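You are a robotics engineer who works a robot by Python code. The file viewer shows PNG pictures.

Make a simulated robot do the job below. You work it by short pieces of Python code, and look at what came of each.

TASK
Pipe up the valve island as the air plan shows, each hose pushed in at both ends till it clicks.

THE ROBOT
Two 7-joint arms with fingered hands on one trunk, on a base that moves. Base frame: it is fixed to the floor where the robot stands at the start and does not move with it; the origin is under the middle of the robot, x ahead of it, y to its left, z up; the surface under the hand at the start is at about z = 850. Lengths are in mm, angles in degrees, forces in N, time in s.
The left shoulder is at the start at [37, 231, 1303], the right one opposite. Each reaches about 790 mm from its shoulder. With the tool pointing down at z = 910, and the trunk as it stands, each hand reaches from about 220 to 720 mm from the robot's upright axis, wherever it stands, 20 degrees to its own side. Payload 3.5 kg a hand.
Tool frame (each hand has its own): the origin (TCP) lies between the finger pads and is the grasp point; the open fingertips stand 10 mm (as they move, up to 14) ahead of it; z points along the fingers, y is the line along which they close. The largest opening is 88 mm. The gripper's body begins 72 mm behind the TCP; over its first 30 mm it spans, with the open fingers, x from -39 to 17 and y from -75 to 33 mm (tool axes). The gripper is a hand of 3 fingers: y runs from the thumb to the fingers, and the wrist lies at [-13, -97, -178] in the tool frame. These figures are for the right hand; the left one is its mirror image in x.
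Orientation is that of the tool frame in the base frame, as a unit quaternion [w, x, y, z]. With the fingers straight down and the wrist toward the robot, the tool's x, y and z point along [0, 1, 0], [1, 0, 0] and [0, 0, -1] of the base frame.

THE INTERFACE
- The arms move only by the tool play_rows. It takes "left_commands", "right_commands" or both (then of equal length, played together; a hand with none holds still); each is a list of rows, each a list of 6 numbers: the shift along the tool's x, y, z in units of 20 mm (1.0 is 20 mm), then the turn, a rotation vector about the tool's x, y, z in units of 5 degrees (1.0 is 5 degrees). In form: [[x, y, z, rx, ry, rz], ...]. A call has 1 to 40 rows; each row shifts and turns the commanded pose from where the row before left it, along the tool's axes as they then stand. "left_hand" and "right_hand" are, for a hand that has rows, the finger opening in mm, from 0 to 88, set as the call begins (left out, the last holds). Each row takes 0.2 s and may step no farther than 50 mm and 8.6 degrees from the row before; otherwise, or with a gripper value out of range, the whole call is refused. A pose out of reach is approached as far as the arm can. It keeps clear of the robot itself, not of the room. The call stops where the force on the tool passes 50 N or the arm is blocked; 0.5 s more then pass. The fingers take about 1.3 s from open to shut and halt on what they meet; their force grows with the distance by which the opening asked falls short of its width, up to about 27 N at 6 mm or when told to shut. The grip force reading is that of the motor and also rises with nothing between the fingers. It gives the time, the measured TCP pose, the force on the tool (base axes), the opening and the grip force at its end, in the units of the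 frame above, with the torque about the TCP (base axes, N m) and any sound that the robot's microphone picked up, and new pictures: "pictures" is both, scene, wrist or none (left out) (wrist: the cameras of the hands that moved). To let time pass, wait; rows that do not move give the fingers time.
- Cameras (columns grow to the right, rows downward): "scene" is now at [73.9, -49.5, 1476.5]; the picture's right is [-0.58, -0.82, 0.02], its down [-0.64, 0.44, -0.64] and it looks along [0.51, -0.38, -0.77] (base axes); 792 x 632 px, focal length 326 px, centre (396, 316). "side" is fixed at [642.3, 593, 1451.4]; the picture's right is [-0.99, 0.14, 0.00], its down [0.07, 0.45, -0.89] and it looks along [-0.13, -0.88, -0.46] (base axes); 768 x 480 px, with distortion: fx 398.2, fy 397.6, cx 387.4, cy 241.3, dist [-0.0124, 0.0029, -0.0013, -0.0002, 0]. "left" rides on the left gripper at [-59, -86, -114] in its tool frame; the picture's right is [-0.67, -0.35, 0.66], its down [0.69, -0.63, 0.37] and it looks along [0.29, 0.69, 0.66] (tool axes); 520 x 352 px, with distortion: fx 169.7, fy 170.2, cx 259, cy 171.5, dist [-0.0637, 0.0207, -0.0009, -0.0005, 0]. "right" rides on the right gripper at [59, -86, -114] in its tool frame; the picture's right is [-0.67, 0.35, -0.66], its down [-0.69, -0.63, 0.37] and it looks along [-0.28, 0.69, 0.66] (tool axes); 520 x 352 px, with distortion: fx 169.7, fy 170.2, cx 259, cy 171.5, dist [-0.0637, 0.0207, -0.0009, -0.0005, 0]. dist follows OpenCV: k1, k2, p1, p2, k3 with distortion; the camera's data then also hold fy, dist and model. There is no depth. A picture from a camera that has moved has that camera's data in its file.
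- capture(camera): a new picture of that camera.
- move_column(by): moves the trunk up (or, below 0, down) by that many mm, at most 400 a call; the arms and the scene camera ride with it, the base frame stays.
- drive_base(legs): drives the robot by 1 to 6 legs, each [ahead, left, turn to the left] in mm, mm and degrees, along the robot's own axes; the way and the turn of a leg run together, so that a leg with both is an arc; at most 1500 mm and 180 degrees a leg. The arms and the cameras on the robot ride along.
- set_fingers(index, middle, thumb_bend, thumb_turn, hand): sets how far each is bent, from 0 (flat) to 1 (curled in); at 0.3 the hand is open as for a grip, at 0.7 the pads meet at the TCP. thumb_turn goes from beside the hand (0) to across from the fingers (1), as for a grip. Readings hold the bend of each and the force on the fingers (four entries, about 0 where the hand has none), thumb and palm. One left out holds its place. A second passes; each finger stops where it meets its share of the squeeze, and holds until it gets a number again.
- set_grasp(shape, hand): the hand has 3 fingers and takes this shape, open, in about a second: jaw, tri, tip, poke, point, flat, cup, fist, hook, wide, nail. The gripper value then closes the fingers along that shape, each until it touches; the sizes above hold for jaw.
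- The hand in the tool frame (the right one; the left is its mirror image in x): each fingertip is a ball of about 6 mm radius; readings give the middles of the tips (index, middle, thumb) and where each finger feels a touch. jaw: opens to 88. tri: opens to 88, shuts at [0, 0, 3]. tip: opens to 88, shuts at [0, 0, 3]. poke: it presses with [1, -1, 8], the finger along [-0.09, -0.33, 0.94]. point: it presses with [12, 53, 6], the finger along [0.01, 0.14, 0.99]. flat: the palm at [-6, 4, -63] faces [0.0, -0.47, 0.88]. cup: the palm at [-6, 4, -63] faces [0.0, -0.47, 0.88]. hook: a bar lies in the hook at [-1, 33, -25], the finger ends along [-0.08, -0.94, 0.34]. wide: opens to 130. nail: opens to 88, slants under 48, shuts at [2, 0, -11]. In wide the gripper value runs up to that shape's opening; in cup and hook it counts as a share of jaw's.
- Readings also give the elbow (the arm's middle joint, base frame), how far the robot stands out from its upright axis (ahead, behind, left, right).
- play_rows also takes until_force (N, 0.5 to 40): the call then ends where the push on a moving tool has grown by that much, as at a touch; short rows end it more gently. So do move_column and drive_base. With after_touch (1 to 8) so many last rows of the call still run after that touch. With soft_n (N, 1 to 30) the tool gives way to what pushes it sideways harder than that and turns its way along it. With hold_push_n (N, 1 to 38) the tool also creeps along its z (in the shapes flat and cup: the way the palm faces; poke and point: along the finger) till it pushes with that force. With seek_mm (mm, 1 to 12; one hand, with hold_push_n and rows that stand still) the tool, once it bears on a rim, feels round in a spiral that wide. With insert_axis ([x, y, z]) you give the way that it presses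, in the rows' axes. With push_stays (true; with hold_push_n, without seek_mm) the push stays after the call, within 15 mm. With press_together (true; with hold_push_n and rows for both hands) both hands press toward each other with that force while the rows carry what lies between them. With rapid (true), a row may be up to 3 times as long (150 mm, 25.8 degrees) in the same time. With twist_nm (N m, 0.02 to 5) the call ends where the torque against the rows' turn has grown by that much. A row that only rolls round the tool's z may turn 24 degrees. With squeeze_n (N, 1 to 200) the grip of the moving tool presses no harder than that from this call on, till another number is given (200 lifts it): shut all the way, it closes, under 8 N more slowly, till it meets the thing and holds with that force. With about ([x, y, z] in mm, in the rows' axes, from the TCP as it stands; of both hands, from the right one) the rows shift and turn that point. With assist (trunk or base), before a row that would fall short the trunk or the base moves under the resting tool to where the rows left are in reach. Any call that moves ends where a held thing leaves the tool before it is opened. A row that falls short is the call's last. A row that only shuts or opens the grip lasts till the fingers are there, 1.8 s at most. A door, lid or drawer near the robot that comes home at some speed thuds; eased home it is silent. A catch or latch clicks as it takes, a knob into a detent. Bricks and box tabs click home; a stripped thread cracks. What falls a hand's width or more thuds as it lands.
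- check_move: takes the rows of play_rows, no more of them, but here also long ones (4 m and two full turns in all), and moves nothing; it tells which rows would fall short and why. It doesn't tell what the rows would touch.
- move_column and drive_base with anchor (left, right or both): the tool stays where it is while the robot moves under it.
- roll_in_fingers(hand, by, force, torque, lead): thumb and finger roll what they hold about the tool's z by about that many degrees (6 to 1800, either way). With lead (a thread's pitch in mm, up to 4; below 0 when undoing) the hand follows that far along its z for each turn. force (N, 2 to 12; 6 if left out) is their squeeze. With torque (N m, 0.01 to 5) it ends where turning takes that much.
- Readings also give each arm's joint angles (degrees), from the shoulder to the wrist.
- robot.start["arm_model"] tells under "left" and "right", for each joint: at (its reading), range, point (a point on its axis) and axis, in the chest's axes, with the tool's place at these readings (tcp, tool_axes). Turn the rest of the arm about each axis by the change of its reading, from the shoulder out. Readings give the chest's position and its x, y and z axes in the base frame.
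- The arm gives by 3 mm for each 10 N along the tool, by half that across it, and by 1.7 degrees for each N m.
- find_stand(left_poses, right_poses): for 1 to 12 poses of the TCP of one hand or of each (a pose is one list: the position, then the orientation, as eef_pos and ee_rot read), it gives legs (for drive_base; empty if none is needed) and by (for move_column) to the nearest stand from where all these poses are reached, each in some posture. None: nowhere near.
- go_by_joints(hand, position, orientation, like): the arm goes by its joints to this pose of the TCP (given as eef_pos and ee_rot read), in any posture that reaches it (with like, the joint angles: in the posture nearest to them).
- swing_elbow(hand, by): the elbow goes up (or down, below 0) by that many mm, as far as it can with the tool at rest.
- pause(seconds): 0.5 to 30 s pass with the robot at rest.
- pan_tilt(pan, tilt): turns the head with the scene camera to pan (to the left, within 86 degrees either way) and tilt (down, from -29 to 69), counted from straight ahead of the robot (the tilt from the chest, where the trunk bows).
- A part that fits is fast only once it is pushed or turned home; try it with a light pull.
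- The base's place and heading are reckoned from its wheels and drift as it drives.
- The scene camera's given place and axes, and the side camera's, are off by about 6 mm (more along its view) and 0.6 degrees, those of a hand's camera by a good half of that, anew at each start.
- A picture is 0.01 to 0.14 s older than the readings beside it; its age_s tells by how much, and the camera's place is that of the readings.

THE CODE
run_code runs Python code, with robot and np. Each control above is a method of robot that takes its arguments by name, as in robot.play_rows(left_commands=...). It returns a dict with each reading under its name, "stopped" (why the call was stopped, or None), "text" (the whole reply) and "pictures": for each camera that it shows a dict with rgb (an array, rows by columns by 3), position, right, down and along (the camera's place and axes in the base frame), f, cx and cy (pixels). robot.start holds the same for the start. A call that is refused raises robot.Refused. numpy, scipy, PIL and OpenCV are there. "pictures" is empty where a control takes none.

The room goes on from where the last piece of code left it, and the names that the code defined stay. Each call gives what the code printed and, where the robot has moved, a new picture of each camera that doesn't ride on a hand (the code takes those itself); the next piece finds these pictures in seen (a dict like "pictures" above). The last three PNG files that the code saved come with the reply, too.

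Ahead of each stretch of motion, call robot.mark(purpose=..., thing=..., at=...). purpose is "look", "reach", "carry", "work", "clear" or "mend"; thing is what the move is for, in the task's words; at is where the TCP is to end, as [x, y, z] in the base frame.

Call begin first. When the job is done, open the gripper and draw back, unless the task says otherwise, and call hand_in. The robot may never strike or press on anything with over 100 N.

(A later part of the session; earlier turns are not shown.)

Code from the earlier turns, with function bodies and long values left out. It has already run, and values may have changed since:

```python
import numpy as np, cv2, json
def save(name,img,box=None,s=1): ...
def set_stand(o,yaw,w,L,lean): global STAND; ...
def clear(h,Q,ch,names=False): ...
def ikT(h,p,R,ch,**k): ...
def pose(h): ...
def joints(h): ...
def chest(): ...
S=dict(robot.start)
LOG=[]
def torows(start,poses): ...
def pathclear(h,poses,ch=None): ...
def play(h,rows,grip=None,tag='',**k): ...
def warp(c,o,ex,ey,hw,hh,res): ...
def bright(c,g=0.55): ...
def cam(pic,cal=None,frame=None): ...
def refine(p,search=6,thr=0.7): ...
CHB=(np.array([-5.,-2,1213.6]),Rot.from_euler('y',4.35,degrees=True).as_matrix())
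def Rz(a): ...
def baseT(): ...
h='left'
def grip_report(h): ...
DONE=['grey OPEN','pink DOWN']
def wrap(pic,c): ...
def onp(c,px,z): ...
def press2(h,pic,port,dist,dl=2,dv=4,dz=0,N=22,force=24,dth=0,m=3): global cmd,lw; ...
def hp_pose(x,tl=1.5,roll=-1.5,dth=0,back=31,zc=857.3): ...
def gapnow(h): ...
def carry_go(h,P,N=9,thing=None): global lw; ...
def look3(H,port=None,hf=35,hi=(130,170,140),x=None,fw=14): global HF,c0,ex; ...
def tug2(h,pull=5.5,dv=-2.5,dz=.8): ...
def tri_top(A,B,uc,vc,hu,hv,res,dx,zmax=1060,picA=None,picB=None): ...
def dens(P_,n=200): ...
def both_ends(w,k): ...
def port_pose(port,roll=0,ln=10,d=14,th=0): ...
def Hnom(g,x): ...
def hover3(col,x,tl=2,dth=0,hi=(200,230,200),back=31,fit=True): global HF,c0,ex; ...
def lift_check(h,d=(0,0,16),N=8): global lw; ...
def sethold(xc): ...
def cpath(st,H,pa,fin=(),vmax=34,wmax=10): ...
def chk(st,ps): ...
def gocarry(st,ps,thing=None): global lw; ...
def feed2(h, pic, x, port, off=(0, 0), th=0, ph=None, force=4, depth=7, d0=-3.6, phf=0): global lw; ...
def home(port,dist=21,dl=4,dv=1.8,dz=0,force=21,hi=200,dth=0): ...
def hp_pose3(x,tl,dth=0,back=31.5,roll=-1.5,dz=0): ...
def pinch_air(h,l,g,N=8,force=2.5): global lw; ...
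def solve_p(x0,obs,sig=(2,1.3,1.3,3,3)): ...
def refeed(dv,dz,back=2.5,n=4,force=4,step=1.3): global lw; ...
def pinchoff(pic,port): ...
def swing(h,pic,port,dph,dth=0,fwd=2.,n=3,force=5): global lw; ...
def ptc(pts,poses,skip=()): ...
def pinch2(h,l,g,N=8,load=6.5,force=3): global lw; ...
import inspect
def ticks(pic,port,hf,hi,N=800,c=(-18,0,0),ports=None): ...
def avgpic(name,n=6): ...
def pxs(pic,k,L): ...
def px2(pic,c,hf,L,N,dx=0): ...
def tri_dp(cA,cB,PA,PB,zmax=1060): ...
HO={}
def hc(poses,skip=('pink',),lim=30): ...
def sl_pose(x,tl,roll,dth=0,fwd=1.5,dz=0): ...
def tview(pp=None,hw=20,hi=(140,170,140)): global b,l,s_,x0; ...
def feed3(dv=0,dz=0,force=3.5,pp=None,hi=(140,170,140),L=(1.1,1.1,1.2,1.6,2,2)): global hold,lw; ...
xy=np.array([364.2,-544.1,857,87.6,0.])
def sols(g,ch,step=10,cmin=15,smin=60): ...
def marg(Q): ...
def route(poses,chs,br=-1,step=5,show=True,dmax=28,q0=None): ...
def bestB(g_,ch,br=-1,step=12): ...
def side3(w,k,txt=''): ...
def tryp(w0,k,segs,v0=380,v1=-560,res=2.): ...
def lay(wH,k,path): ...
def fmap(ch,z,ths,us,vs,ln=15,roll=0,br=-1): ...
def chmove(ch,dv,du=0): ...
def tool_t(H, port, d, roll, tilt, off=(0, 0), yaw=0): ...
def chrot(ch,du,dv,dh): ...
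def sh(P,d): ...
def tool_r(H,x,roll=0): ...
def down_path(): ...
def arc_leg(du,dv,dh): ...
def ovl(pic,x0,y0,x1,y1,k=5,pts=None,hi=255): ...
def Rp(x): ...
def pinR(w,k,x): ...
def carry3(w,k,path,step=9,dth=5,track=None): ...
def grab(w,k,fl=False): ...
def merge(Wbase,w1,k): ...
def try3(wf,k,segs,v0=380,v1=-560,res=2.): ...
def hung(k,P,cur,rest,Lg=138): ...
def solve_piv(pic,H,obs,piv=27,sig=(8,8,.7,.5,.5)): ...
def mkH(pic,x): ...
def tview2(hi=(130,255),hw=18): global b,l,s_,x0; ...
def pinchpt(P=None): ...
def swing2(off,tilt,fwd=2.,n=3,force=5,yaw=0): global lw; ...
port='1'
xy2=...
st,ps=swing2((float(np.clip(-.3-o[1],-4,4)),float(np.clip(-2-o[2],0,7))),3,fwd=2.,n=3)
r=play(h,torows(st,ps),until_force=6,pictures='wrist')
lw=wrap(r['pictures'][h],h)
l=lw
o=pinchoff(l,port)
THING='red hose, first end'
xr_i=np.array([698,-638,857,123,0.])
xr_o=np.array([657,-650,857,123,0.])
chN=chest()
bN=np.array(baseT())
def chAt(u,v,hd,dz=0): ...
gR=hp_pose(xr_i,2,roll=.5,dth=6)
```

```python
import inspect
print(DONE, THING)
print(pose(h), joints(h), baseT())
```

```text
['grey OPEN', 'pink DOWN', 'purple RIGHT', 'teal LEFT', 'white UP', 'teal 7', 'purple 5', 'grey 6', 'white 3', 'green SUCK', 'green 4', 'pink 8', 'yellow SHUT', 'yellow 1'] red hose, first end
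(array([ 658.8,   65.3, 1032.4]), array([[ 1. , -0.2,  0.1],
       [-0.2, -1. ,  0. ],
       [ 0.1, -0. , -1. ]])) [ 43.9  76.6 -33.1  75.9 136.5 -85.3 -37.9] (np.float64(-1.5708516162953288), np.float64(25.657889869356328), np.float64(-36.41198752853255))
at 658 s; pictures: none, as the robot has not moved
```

```python
import linecache
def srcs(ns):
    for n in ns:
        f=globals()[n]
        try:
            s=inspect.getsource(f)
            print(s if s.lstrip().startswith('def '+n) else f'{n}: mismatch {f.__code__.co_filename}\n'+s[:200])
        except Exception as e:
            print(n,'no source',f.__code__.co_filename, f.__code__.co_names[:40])
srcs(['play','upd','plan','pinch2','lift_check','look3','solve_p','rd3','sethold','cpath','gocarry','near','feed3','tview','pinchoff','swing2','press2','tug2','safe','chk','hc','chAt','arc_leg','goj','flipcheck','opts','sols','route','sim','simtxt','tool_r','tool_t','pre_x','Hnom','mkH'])
```

```text
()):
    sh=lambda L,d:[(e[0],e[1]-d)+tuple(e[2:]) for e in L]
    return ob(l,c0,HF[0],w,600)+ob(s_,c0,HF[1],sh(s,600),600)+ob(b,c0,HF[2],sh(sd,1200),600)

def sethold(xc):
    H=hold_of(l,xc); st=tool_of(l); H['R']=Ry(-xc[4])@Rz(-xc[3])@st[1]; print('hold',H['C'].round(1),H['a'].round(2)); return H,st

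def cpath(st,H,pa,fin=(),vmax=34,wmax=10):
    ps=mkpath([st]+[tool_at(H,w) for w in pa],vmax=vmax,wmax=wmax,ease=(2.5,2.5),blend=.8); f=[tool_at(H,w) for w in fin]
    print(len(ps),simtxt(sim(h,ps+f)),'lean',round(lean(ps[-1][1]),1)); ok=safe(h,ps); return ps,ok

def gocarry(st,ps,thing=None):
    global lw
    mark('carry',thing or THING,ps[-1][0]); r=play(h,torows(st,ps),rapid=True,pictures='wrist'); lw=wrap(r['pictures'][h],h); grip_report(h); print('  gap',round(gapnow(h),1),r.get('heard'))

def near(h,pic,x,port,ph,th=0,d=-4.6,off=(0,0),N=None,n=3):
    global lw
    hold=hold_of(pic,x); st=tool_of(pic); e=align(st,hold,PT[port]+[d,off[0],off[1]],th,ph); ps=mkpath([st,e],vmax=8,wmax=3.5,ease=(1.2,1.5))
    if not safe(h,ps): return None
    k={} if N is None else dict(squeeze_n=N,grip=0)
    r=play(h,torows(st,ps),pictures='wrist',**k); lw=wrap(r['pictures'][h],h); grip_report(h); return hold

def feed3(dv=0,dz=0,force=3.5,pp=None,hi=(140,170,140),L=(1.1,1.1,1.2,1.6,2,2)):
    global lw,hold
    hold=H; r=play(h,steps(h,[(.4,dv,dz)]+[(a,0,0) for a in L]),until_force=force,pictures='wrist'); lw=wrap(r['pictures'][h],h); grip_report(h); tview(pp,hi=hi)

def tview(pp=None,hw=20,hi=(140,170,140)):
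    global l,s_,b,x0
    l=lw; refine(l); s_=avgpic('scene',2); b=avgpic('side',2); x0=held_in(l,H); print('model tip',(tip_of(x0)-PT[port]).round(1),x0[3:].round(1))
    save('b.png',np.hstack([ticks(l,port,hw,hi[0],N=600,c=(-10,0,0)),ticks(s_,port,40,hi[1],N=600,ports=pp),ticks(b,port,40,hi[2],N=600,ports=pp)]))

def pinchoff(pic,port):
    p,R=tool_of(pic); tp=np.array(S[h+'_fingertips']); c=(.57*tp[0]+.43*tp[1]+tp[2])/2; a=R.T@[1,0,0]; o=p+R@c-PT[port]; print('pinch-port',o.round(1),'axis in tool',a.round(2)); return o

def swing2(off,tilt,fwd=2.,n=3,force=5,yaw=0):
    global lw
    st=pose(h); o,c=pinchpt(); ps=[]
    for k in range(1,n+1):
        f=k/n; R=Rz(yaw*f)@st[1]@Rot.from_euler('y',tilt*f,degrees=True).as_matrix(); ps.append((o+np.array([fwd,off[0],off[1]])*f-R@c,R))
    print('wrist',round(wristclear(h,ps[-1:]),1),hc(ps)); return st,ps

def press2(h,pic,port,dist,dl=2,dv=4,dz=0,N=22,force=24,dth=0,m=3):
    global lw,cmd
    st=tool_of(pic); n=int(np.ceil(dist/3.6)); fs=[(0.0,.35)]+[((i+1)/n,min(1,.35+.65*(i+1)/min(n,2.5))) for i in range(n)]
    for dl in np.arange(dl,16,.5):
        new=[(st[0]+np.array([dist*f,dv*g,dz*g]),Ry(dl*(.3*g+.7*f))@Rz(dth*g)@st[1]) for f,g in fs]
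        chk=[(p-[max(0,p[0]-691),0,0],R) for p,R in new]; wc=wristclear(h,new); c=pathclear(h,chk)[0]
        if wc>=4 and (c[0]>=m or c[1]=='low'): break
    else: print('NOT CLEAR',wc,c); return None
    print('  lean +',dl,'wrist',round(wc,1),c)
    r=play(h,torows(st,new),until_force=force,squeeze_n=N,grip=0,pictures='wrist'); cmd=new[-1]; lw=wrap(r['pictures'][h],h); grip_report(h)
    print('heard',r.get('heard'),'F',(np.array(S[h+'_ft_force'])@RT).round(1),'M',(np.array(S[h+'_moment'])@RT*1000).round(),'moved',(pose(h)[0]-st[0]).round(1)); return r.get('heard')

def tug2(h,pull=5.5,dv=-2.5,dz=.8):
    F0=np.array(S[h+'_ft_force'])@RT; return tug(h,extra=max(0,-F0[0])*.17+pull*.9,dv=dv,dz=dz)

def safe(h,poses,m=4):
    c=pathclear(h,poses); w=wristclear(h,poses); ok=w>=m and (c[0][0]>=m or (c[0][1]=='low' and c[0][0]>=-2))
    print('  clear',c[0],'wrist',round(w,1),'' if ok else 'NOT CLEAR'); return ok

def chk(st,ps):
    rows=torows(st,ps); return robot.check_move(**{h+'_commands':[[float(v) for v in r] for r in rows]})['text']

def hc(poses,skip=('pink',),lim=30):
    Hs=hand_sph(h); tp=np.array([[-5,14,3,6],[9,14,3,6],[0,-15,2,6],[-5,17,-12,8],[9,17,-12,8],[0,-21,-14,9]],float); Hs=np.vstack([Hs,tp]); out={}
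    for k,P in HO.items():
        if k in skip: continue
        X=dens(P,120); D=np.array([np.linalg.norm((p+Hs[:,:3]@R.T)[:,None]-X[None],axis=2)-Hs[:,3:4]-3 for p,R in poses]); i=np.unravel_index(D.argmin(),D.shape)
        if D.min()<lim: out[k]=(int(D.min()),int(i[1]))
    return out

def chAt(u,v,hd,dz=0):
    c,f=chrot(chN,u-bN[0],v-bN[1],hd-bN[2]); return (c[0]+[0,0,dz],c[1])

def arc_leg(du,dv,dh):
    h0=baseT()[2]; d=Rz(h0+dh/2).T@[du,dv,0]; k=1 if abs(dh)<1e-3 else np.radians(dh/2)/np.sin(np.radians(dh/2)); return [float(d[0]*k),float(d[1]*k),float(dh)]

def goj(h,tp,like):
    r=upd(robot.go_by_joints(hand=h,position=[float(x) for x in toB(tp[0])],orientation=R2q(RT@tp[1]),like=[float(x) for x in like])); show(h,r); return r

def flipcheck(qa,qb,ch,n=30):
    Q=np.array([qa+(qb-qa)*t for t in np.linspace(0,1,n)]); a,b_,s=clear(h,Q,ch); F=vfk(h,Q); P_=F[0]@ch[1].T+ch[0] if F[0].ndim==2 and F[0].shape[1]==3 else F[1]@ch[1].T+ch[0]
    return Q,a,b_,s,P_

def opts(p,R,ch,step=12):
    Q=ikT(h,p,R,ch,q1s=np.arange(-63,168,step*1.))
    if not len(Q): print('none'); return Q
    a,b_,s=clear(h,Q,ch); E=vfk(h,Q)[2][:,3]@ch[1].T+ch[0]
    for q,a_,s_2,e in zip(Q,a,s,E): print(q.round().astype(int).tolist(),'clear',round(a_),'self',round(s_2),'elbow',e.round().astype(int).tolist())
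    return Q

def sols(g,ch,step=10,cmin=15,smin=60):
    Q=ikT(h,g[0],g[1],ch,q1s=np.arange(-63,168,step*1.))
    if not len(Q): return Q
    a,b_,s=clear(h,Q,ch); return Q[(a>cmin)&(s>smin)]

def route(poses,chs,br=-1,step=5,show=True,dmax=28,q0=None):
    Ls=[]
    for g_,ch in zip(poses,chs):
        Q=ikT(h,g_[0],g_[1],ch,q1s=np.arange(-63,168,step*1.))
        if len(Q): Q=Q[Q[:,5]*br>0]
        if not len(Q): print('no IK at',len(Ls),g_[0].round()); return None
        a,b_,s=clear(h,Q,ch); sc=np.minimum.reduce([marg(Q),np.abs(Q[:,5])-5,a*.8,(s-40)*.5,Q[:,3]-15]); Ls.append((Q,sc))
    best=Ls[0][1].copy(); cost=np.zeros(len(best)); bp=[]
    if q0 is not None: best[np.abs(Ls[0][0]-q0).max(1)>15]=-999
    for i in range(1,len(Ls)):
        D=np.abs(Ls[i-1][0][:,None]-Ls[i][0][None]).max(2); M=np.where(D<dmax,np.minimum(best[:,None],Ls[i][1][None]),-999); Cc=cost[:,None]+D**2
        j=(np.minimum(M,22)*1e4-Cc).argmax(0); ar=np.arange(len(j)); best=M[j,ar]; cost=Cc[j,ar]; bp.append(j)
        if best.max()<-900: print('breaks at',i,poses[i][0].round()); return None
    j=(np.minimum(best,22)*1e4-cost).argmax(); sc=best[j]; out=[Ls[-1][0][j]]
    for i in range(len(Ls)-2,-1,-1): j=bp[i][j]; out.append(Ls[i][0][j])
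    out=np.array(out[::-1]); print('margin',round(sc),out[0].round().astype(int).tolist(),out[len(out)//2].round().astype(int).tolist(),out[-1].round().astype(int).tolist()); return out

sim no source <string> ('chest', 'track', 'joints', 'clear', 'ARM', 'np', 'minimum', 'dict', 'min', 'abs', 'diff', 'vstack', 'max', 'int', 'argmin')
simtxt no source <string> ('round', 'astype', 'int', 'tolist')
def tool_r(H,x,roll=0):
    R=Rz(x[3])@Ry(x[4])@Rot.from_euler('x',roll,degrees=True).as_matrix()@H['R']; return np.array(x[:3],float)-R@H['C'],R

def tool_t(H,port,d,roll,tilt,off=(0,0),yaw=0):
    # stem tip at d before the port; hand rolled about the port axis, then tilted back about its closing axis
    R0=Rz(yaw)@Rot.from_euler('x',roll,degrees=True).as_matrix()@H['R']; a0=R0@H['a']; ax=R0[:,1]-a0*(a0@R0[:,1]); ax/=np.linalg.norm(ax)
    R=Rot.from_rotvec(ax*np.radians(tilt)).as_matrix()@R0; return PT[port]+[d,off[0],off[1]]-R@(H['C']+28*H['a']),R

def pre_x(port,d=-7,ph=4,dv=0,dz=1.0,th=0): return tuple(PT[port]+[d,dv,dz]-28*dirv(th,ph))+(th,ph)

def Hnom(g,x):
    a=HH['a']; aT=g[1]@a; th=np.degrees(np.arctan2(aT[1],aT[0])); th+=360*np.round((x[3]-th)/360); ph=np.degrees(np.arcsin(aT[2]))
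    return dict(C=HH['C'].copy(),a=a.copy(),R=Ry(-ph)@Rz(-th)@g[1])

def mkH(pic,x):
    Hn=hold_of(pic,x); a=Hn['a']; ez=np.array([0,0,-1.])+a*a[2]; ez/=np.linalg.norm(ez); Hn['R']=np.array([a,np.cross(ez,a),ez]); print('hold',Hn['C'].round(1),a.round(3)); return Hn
at 658 s; pictures: none, as the robot has not moved
```

```python
s_=avgpic('scene',3); b=avgpic('side',3); rt=avgpic('right',3)
save('a.png',s_['rgb'] if isinstance(s_,dict) and 'rgb' in s_ else s_, s=2)
save('b.png',b['rgb'],s=2)
save('c.png',rt['rgb'],s=2)
print(type(s_), s_.keys())
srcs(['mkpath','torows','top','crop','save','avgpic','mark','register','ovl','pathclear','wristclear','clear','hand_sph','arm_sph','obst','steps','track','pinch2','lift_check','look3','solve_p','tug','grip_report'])
```

```text
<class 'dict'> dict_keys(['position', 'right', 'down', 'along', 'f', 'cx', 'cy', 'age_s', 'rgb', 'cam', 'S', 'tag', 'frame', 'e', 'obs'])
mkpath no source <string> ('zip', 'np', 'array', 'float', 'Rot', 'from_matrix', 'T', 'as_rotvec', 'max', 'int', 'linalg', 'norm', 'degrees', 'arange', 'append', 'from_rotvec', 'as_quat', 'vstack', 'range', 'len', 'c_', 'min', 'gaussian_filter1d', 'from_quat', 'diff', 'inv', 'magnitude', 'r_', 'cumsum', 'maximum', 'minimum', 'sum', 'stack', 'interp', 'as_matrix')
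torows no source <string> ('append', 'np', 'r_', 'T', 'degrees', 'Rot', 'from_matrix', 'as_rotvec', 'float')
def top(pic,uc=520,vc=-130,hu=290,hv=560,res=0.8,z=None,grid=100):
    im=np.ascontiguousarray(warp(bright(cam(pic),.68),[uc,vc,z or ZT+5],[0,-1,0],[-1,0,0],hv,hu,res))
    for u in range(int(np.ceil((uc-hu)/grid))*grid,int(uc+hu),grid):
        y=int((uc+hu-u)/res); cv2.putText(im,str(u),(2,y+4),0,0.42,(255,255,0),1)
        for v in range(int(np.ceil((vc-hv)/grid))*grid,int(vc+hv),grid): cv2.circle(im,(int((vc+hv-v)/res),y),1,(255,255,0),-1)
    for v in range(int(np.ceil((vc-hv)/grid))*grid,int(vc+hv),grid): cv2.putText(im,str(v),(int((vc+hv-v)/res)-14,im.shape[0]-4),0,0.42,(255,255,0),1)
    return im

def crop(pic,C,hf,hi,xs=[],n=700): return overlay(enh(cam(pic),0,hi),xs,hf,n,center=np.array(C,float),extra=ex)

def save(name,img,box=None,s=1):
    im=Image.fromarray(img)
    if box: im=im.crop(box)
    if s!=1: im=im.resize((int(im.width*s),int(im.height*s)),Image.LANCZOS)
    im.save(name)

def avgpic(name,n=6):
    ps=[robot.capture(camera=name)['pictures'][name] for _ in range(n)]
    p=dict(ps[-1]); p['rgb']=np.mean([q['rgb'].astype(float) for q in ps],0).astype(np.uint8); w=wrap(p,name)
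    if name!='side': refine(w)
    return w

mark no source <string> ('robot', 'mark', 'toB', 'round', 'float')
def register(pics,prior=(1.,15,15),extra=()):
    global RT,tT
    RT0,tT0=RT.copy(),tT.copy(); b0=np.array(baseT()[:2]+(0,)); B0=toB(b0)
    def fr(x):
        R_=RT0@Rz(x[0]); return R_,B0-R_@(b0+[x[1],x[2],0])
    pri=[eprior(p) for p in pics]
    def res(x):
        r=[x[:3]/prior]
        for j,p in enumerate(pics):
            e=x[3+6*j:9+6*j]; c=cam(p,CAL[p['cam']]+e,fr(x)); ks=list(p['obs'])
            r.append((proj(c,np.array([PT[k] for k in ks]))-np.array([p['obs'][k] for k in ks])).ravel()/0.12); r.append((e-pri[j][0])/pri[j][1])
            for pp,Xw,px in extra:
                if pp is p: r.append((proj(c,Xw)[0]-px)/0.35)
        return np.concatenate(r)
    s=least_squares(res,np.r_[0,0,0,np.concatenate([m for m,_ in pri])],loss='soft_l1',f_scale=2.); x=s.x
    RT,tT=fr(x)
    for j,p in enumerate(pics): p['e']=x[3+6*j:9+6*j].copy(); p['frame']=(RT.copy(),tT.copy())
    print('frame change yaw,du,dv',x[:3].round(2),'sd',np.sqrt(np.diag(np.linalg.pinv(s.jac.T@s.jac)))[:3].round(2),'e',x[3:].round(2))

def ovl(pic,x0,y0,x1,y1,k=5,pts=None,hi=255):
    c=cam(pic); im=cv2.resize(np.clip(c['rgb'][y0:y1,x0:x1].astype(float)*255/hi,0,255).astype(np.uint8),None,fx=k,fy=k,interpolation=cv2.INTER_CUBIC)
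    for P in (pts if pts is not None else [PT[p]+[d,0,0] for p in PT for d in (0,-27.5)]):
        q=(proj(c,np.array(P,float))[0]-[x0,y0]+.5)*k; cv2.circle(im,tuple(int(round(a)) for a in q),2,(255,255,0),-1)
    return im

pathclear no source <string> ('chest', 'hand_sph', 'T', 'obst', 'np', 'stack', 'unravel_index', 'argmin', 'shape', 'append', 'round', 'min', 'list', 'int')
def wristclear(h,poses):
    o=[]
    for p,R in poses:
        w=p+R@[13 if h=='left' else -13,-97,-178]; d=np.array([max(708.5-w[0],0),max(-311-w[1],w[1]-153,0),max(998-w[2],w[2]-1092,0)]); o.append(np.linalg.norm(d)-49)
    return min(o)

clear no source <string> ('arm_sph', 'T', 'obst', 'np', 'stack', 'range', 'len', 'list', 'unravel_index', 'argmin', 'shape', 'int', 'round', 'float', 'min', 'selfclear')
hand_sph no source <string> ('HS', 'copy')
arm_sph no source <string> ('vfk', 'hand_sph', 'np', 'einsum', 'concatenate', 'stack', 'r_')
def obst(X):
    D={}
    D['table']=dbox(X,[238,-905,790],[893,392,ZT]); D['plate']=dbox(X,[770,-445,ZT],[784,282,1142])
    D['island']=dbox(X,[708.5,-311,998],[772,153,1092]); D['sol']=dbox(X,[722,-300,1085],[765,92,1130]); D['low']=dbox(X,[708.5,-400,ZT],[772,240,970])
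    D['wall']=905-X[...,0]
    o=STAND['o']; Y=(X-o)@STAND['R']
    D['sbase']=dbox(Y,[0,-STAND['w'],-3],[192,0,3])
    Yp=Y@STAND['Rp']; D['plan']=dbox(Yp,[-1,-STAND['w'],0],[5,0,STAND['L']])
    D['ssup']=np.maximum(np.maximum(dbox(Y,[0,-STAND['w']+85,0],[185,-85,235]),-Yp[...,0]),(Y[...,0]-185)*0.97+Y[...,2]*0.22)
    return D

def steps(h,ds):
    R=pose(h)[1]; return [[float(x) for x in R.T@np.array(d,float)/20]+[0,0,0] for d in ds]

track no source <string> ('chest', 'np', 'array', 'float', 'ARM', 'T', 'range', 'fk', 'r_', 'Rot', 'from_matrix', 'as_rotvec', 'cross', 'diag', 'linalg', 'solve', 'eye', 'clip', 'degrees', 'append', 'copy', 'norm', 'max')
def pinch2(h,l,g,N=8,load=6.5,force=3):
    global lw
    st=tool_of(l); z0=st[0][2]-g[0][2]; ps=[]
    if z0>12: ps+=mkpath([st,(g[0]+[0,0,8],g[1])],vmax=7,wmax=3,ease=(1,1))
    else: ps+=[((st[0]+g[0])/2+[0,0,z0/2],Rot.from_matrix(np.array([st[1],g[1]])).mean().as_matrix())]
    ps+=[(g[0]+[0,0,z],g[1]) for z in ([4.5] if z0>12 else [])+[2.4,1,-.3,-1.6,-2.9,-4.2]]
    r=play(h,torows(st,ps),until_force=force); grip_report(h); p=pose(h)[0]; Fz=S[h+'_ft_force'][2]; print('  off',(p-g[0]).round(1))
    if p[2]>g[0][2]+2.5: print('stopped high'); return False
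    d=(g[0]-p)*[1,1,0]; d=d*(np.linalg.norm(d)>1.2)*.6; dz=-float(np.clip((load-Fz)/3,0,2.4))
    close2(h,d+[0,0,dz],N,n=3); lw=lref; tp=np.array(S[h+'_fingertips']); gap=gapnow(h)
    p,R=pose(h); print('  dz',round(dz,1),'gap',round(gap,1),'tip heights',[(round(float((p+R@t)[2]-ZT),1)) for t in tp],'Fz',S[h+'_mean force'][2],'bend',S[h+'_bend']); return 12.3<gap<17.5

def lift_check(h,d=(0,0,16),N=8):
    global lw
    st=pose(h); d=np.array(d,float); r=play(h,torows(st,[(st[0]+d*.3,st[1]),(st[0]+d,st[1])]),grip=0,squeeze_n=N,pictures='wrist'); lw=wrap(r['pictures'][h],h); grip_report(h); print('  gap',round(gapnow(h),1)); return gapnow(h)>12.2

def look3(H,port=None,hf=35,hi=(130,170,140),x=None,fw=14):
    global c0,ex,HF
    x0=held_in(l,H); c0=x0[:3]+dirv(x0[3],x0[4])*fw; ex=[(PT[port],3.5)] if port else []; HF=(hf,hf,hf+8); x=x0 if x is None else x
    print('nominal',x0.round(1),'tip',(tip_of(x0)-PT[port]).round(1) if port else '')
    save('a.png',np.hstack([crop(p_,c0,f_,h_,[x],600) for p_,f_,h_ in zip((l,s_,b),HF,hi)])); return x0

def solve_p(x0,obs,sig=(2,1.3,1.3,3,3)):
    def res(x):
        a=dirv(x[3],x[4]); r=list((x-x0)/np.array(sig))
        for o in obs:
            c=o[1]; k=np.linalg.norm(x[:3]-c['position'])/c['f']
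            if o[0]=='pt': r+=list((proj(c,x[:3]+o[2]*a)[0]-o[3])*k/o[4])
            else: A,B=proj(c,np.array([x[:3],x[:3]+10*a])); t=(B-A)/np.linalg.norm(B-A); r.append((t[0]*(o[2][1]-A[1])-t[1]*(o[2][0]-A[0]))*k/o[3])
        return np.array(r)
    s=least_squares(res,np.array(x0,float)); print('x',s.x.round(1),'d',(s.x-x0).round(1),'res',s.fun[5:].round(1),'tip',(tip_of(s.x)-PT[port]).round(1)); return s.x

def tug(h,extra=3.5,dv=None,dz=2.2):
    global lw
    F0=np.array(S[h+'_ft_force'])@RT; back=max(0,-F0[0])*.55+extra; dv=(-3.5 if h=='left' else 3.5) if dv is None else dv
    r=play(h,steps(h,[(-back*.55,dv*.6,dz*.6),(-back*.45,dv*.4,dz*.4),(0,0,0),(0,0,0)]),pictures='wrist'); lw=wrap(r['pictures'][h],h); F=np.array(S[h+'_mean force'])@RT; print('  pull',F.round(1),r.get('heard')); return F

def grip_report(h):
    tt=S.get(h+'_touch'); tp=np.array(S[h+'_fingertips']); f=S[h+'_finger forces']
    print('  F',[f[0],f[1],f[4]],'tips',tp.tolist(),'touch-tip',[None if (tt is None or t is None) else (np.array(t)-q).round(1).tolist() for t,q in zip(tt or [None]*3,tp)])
at 658 s; pictures: a.png, b.png, c.png
```

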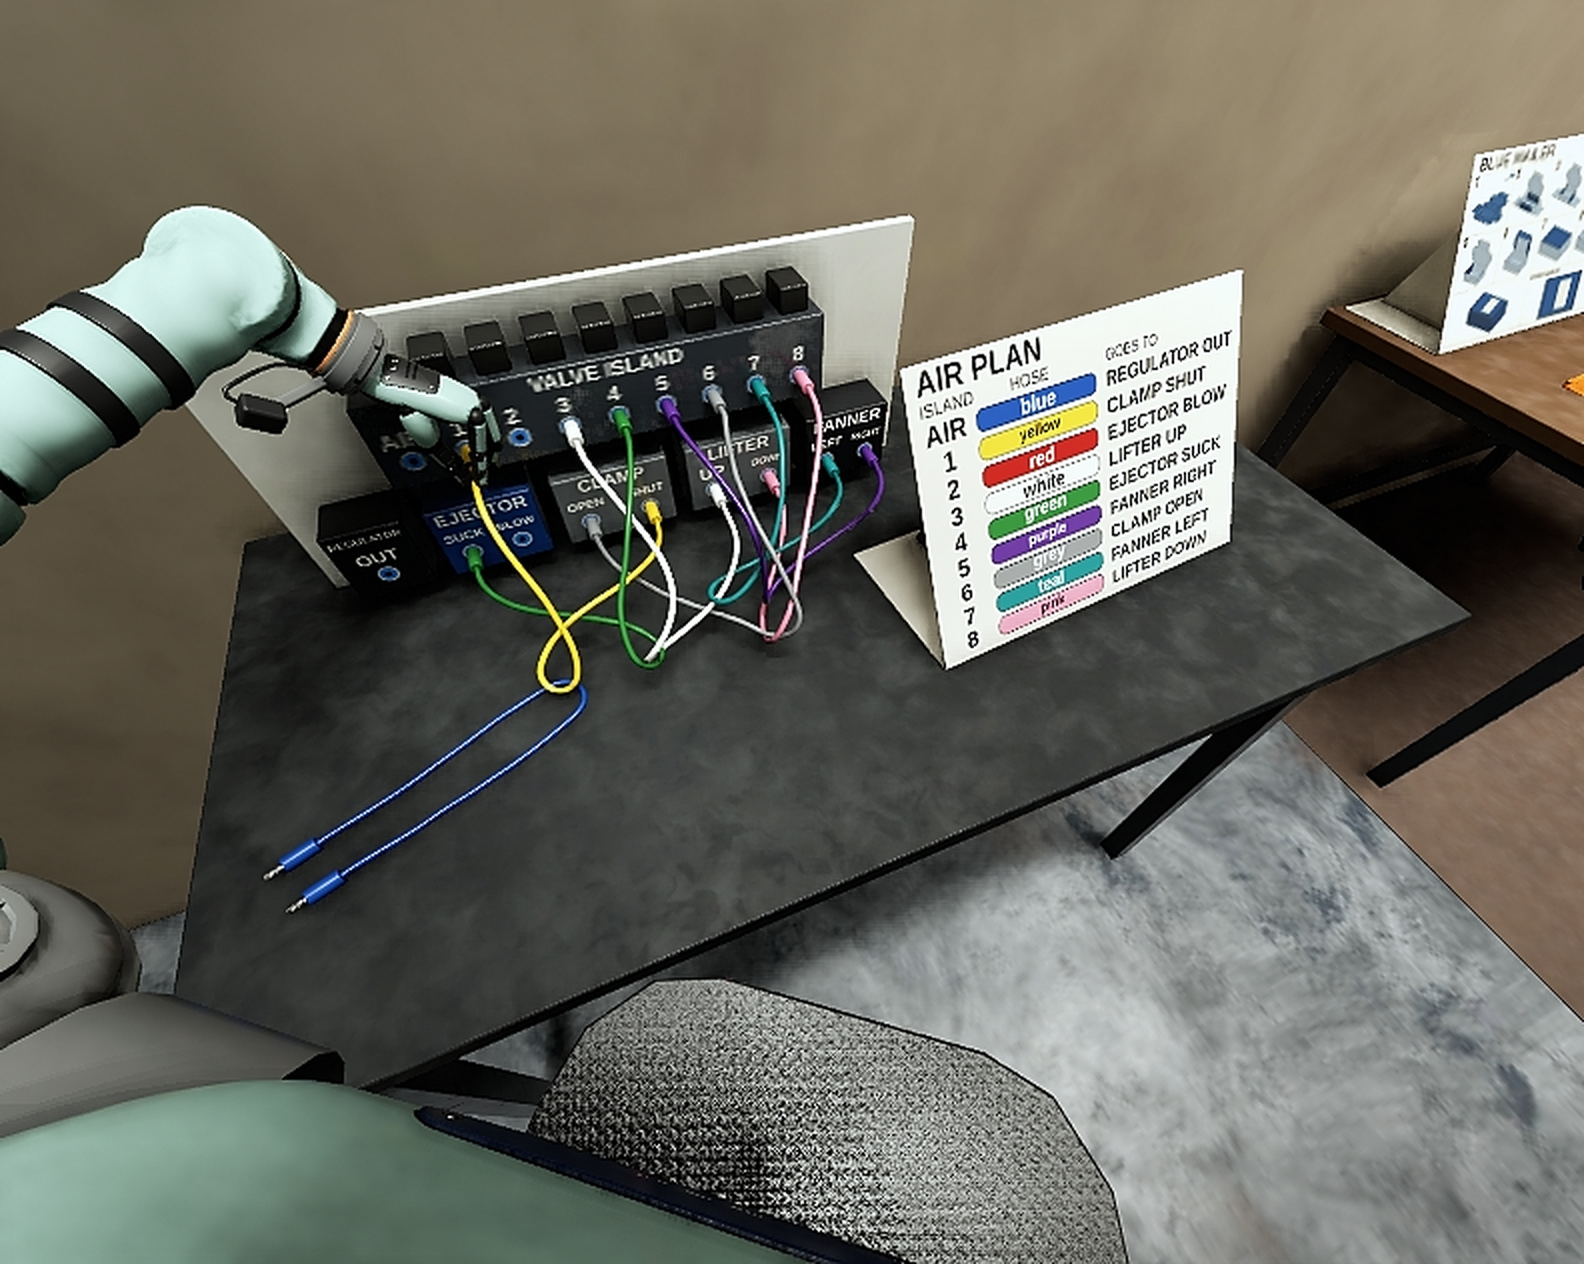

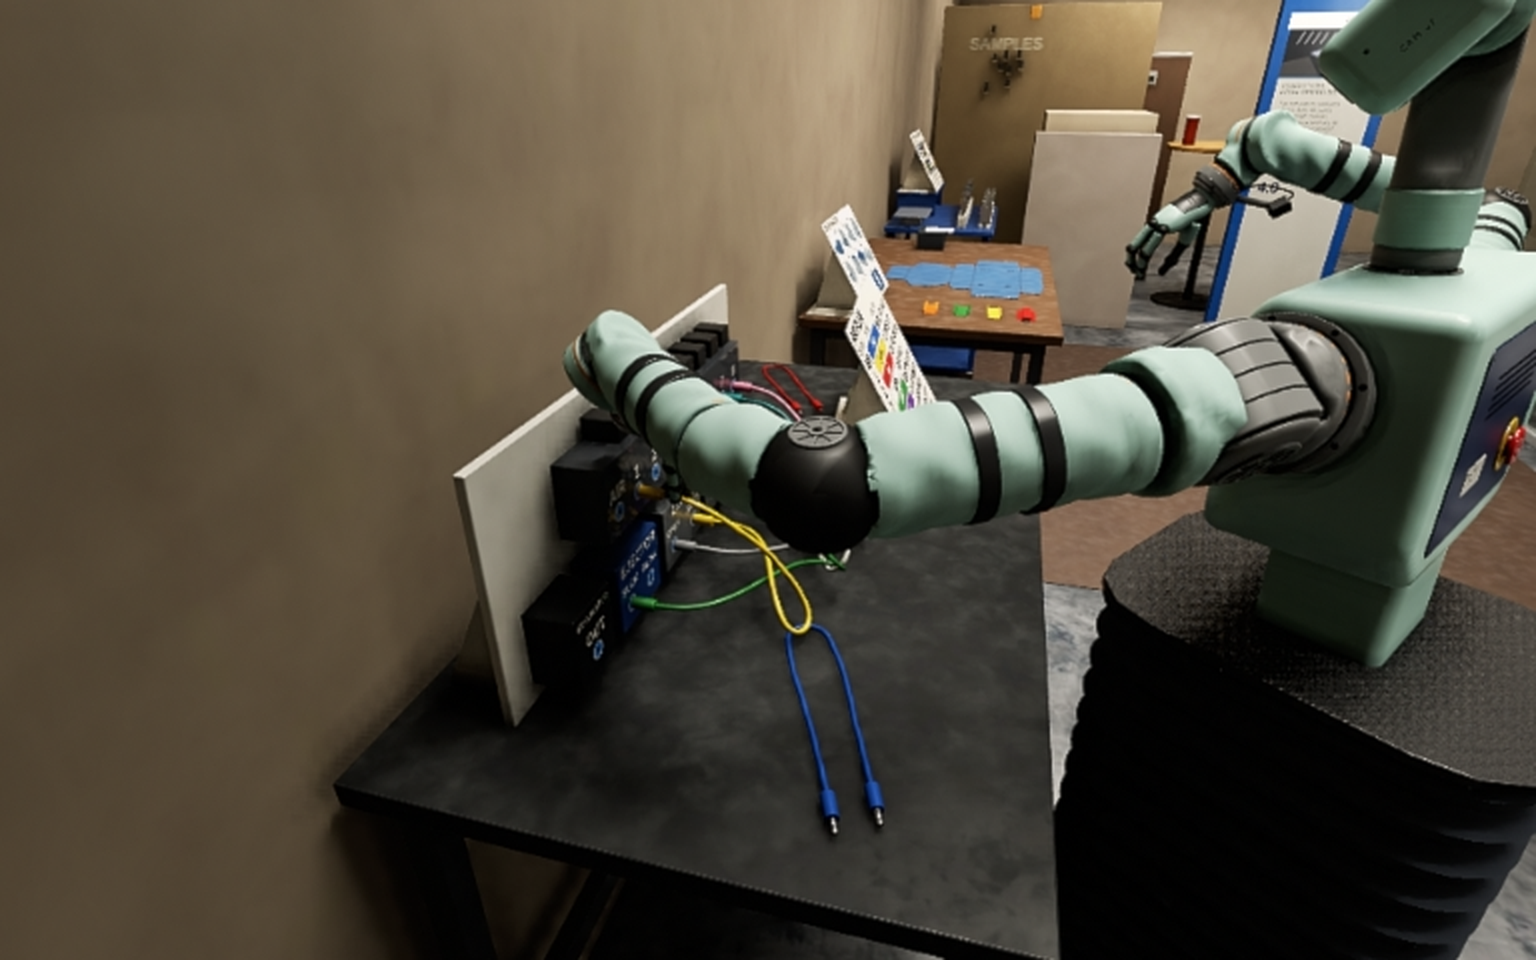

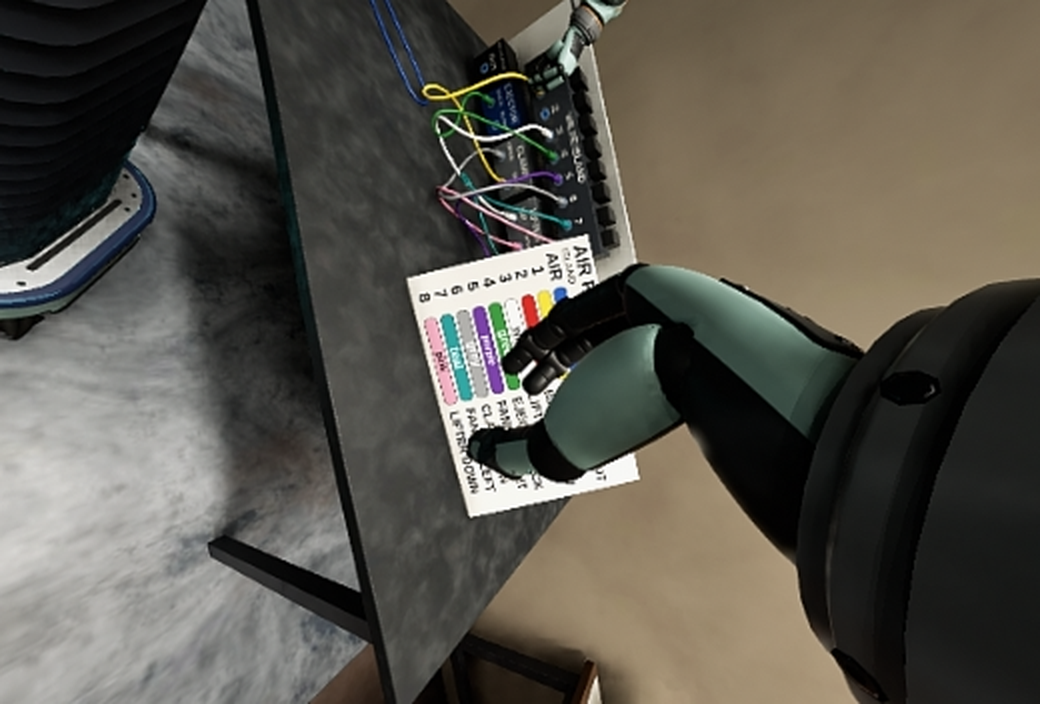

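```python
print({k:v for k,v in S.items() if 'out' in k or 'stand' in k or 'ext' in k})
print([k for k in S.keys()])
c=cam(s_)
print('nb leg foot',onp(c,(1378/2,778/2),0).round(), 'own leg foot',onp(c,(1112/2,852/2),0).round())
for z in (750,800,850): print(z,'nb corner',onp(c,(1322/2,315/2),z).round(),onp(c,(1584/2,440/2),z).round(), 'side', onp(cam(b),(800/2,322/2),z).round(),onp(cam(b),(1060/2,338/2),z).round())
o=STAND['o']; print(o.round(),STAND['w'],STAND['L'])
for y in (0,-STAND['w']):
    for zz in (0,STAND['L']): print((o+STAND['R']@STAND['Rp']@[0,y,zz]).round())
print('xy2',np.round(xy2,1),'xy',np.round(xy,1),'xr_i',np.round(xr_i,1),np.round(xr_o,1))
print(chN[0].round(),bN)
print({k:np.round(v).astype(int).tolist()[::3] for k,v in HO.items()})
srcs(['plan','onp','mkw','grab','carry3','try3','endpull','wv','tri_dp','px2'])
```

```text
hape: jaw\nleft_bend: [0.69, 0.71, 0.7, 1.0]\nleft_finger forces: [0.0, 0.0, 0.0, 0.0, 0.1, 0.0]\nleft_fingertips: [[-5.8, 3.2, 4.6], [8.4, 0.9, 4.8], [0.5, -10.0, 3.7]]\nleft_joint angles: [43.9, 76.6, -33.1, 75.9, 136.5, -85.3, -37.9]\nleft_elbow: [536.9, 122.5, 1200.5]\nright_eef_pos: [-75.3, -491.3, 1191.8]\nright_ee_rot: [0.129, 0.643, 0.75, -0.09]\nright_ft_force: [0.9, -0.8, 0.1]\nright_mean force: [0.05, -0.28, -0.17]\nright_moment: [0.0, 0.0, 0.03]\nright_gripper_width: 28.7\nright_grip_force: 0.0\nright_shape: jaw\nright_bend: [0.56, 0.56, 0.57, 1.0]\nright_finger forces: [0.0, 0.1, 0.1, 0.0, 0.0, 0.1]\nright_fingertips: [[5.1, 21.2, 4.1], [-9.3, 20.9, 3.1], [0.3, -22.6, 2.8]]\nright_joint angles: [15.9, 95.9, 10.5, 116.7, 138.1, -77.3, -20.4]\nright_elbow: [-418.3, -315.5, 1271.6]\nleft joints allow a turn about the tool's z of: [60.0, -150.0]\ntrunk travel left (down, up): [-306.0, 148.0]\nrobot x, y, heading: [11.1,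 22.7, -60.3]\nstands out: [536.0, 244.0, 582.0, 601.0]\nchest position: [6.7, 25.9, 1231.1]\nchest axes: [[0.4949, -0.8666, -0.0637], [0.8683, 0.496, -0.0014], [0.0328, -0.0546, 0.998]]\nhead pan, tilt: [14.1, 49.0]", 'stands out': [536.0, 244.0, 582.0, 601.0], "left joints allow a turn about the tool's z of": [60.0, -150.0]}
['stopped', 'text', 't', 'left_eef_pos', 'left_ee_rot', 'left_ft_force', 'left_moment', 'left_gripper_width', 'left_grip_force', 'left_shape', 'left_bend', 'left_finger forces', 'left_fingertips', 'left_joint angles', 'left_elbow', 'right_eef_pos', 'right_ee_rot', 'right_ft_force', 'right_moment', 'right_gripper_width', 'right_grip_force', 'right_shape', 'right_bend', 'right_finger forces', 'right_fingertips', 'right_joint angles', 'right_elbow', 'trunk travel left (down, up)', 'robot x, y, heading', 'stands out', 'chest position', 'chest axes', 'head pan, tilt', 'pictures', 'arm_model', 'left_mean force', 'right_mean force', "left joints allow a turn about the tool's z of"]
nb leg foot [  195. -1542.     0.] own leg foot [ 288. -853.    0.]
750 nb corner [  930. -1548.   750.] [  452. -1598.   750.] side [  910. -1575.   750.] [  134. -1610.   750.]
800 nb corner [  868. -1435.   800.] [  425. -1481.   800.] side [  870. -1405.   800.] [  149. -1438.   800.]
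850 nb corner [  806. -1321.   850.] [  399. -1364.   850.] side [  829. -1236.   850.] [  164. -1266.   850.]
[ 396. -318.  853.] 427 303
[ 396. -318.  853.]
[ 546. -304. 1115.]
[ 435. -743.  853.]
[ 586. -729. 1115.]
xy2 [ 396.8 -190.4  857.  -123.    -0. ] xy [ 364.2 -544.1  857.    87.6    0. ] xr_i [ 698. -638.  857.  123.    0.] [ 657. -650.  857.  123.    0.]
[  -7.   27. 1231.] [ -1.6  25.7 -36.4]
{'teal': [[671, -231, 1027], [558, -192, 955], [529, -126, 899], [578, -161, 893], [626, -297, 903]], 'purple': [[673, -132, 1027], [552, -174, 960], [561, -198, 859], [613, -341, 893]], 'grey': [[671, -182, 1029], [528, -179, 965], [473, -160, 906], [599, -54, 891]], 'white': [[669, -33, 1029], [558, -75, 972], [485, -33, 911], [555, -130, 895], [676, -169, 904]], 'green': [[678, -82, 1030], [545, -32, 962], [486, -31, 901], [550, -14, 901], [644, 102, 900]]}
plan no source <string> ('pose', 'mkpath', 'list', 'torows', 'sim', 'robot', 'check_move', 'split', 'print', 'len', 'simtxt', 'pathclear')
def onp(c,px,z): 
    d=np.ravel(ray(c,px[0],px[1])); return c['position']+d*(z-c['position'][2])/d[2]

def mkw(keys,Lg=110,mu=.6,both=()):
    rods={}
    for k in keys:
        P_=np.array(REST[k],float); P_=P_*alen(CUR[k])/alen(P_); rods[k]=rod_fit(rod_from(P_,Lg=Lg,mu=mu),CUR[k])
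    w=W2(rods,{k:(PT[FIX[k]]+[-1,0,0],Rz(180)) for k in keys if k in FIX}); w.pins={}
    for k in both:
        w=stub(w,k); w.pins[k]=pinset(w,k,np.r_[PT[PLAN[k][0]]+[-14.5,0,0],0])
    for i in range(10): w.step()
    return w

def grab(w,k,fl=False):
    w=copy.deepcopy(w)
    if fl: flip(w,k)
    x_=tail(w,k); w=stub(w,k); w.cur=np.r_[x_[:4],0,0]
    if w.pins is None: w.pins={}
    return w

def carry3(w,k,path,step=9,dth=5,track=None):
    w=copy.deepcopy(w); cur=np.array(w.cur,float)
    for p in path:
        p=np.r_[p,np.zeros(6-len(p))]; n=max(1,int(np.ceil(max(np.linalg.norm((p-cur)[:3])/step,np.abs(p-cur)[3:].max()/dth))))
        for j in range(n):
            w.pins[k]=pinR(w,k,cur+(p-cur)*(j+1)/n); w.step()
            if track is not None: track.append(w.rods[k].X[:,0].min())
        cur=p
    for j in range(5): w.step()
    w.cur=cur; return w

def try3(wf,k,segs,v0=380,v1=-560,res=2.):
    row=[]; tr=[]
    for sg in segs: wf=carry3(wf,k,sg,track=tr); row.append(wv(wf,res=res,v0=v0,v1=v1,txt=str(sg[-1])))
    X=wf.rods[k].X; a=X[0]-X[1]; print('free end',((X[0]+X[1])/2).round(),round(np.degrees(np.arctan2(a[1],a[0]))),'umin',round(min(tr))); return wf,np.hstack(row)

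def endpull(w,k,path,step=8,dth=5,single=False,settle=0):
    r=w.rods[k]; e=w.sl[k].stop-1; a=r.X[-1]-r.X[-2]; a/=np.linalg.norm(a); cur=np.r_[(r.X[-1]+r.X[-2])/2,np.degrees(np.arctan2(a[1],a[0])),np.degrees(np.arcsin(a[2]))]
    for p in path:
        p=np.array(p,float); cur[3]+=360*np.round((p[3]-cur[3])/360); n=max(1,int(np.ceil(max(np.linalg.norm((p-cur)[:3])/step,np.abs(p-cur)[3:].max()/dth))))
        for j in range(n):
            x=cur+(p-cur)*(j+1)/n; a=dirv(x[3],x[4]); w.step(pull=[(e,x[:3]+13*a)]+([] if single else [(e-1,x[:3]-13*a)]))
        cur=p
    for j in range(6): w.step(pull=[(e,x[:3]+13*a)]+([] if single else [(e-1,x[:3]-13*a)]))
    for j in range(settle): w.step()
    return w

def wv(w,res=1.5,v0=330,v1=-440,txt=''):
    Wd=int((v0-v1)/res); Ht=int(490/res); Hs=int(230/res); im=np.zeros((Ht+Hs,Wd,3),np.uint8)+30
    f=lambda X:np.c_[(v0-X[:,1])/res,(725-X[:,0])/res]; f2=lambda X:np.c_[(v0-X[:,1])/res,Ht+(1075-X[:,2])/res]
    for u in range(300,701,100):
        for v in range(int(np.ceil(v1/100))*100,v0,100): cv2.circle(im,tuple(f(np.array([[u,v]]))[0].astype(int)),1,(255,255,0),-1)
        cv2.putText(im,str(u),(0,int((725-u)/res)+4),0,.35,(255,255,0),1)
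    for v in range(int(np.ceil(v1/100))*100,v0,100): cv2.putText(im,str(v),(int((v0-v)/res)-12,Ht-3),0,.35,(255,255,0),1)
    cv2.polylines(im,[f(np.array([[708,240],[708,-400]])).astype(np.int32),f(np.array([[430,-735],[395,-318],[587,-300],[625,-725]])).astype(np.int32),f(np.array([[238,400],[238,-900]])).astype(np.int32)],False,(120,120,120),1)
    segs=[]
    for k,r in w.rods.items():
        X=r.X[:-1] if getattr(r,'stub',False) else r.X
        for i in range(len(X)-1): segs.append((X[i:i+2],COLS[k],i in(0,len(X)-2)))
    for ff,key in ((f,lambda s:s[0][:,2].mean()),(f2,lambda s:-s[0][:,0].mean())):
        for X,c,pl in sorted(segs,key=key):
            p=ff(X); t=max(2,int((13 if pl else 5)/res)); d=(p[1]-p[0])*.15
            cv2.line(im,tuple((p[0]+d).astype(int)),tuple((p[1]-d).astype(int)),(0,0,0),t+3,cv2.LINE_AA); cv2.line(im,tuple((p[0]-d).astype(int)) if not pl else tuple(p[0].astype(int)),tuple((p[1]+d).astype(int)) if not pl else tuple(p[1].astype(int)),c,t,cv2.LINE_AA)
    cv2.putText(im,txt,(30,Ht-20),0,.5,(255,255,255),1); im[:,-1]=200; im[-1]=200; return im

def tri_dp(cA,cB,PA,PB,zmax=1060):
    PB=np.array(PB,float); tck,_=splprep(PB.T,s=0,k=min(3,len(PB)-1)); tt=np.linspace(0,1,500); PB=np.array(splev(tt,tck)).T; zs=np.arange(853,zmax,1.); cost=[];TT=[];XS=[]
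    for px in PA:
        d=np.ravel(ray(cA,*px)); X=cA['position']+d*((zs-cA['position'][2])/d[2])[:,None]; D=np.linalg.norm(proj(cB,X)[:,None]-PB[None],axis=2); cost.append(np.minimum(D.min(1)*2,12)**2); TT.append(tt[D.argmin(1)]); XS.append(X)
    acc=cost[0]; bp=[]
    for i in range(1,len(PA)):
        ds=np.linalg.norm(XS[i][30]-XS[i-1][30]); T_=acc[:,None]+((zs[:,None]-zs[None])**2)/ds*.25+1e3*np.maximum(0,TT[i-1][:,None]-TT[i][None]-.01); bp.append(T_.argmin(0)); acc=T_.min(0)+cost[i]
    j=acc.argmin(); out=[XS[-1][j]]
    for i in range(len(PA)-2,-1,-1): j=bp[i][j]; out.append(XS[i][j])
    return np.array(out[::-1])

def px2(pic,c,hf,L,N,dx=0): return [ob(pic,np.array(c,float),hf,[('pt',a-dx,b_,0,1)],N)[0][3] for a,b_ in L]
at 658 s; pictures: none, as the robot has not moved
```

```python
c=cam(rt); print(c['position'].round())
b0_=np.array(baseT()[:2]+(0,)); hd_=baseT()[2]
rel=lambda X:(Rz(hd_).T@(X-b0_)).round()
save('a.png',np.clip(rt['rgb'].astype(float)*1.6,0,255).astype(np.uint8),box=(0,0,200,200),s=5)
ims=[]
for z in (0,120,200,280):
    im=np.ascontiguousarray(warp(bright(c,.6),b0_+[0,0,z],Rz(hd_)@[0,-1,0],Rz(hd_)@[-1,0,0],450,450,2.))
    for a in range(-400,401,100):
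        for w_ in range(-400,401,100): cv2.circle(im,(int((450-w_)/2),int((450-a)/2)),2 if (a or w_) else 4,(255,255,0),-1)
    ims.append(im)
save('b.png',np.hstack(ims))
so=np.array([e[1]['stands out'] if isinstance(e,tuple) else e.get('stands out',[999]*4) for e in LOG if (isinstance(e,dict) or (isinstance(e,tuple) and isinstance(e[1],dict) and 'stands out' in e[1]))])
print(type(LOG[0]),len(LOG),so.min(0) if len(so) else None, robot.start['stands out'])
```

```text
[   8. -455. 1275.]
<class 'tuple'> 290 [426. 230. 306. 422.] [468.0, 230.0, 319.0, 603.0]
at 658 s; pictures: a.png, b.png
```

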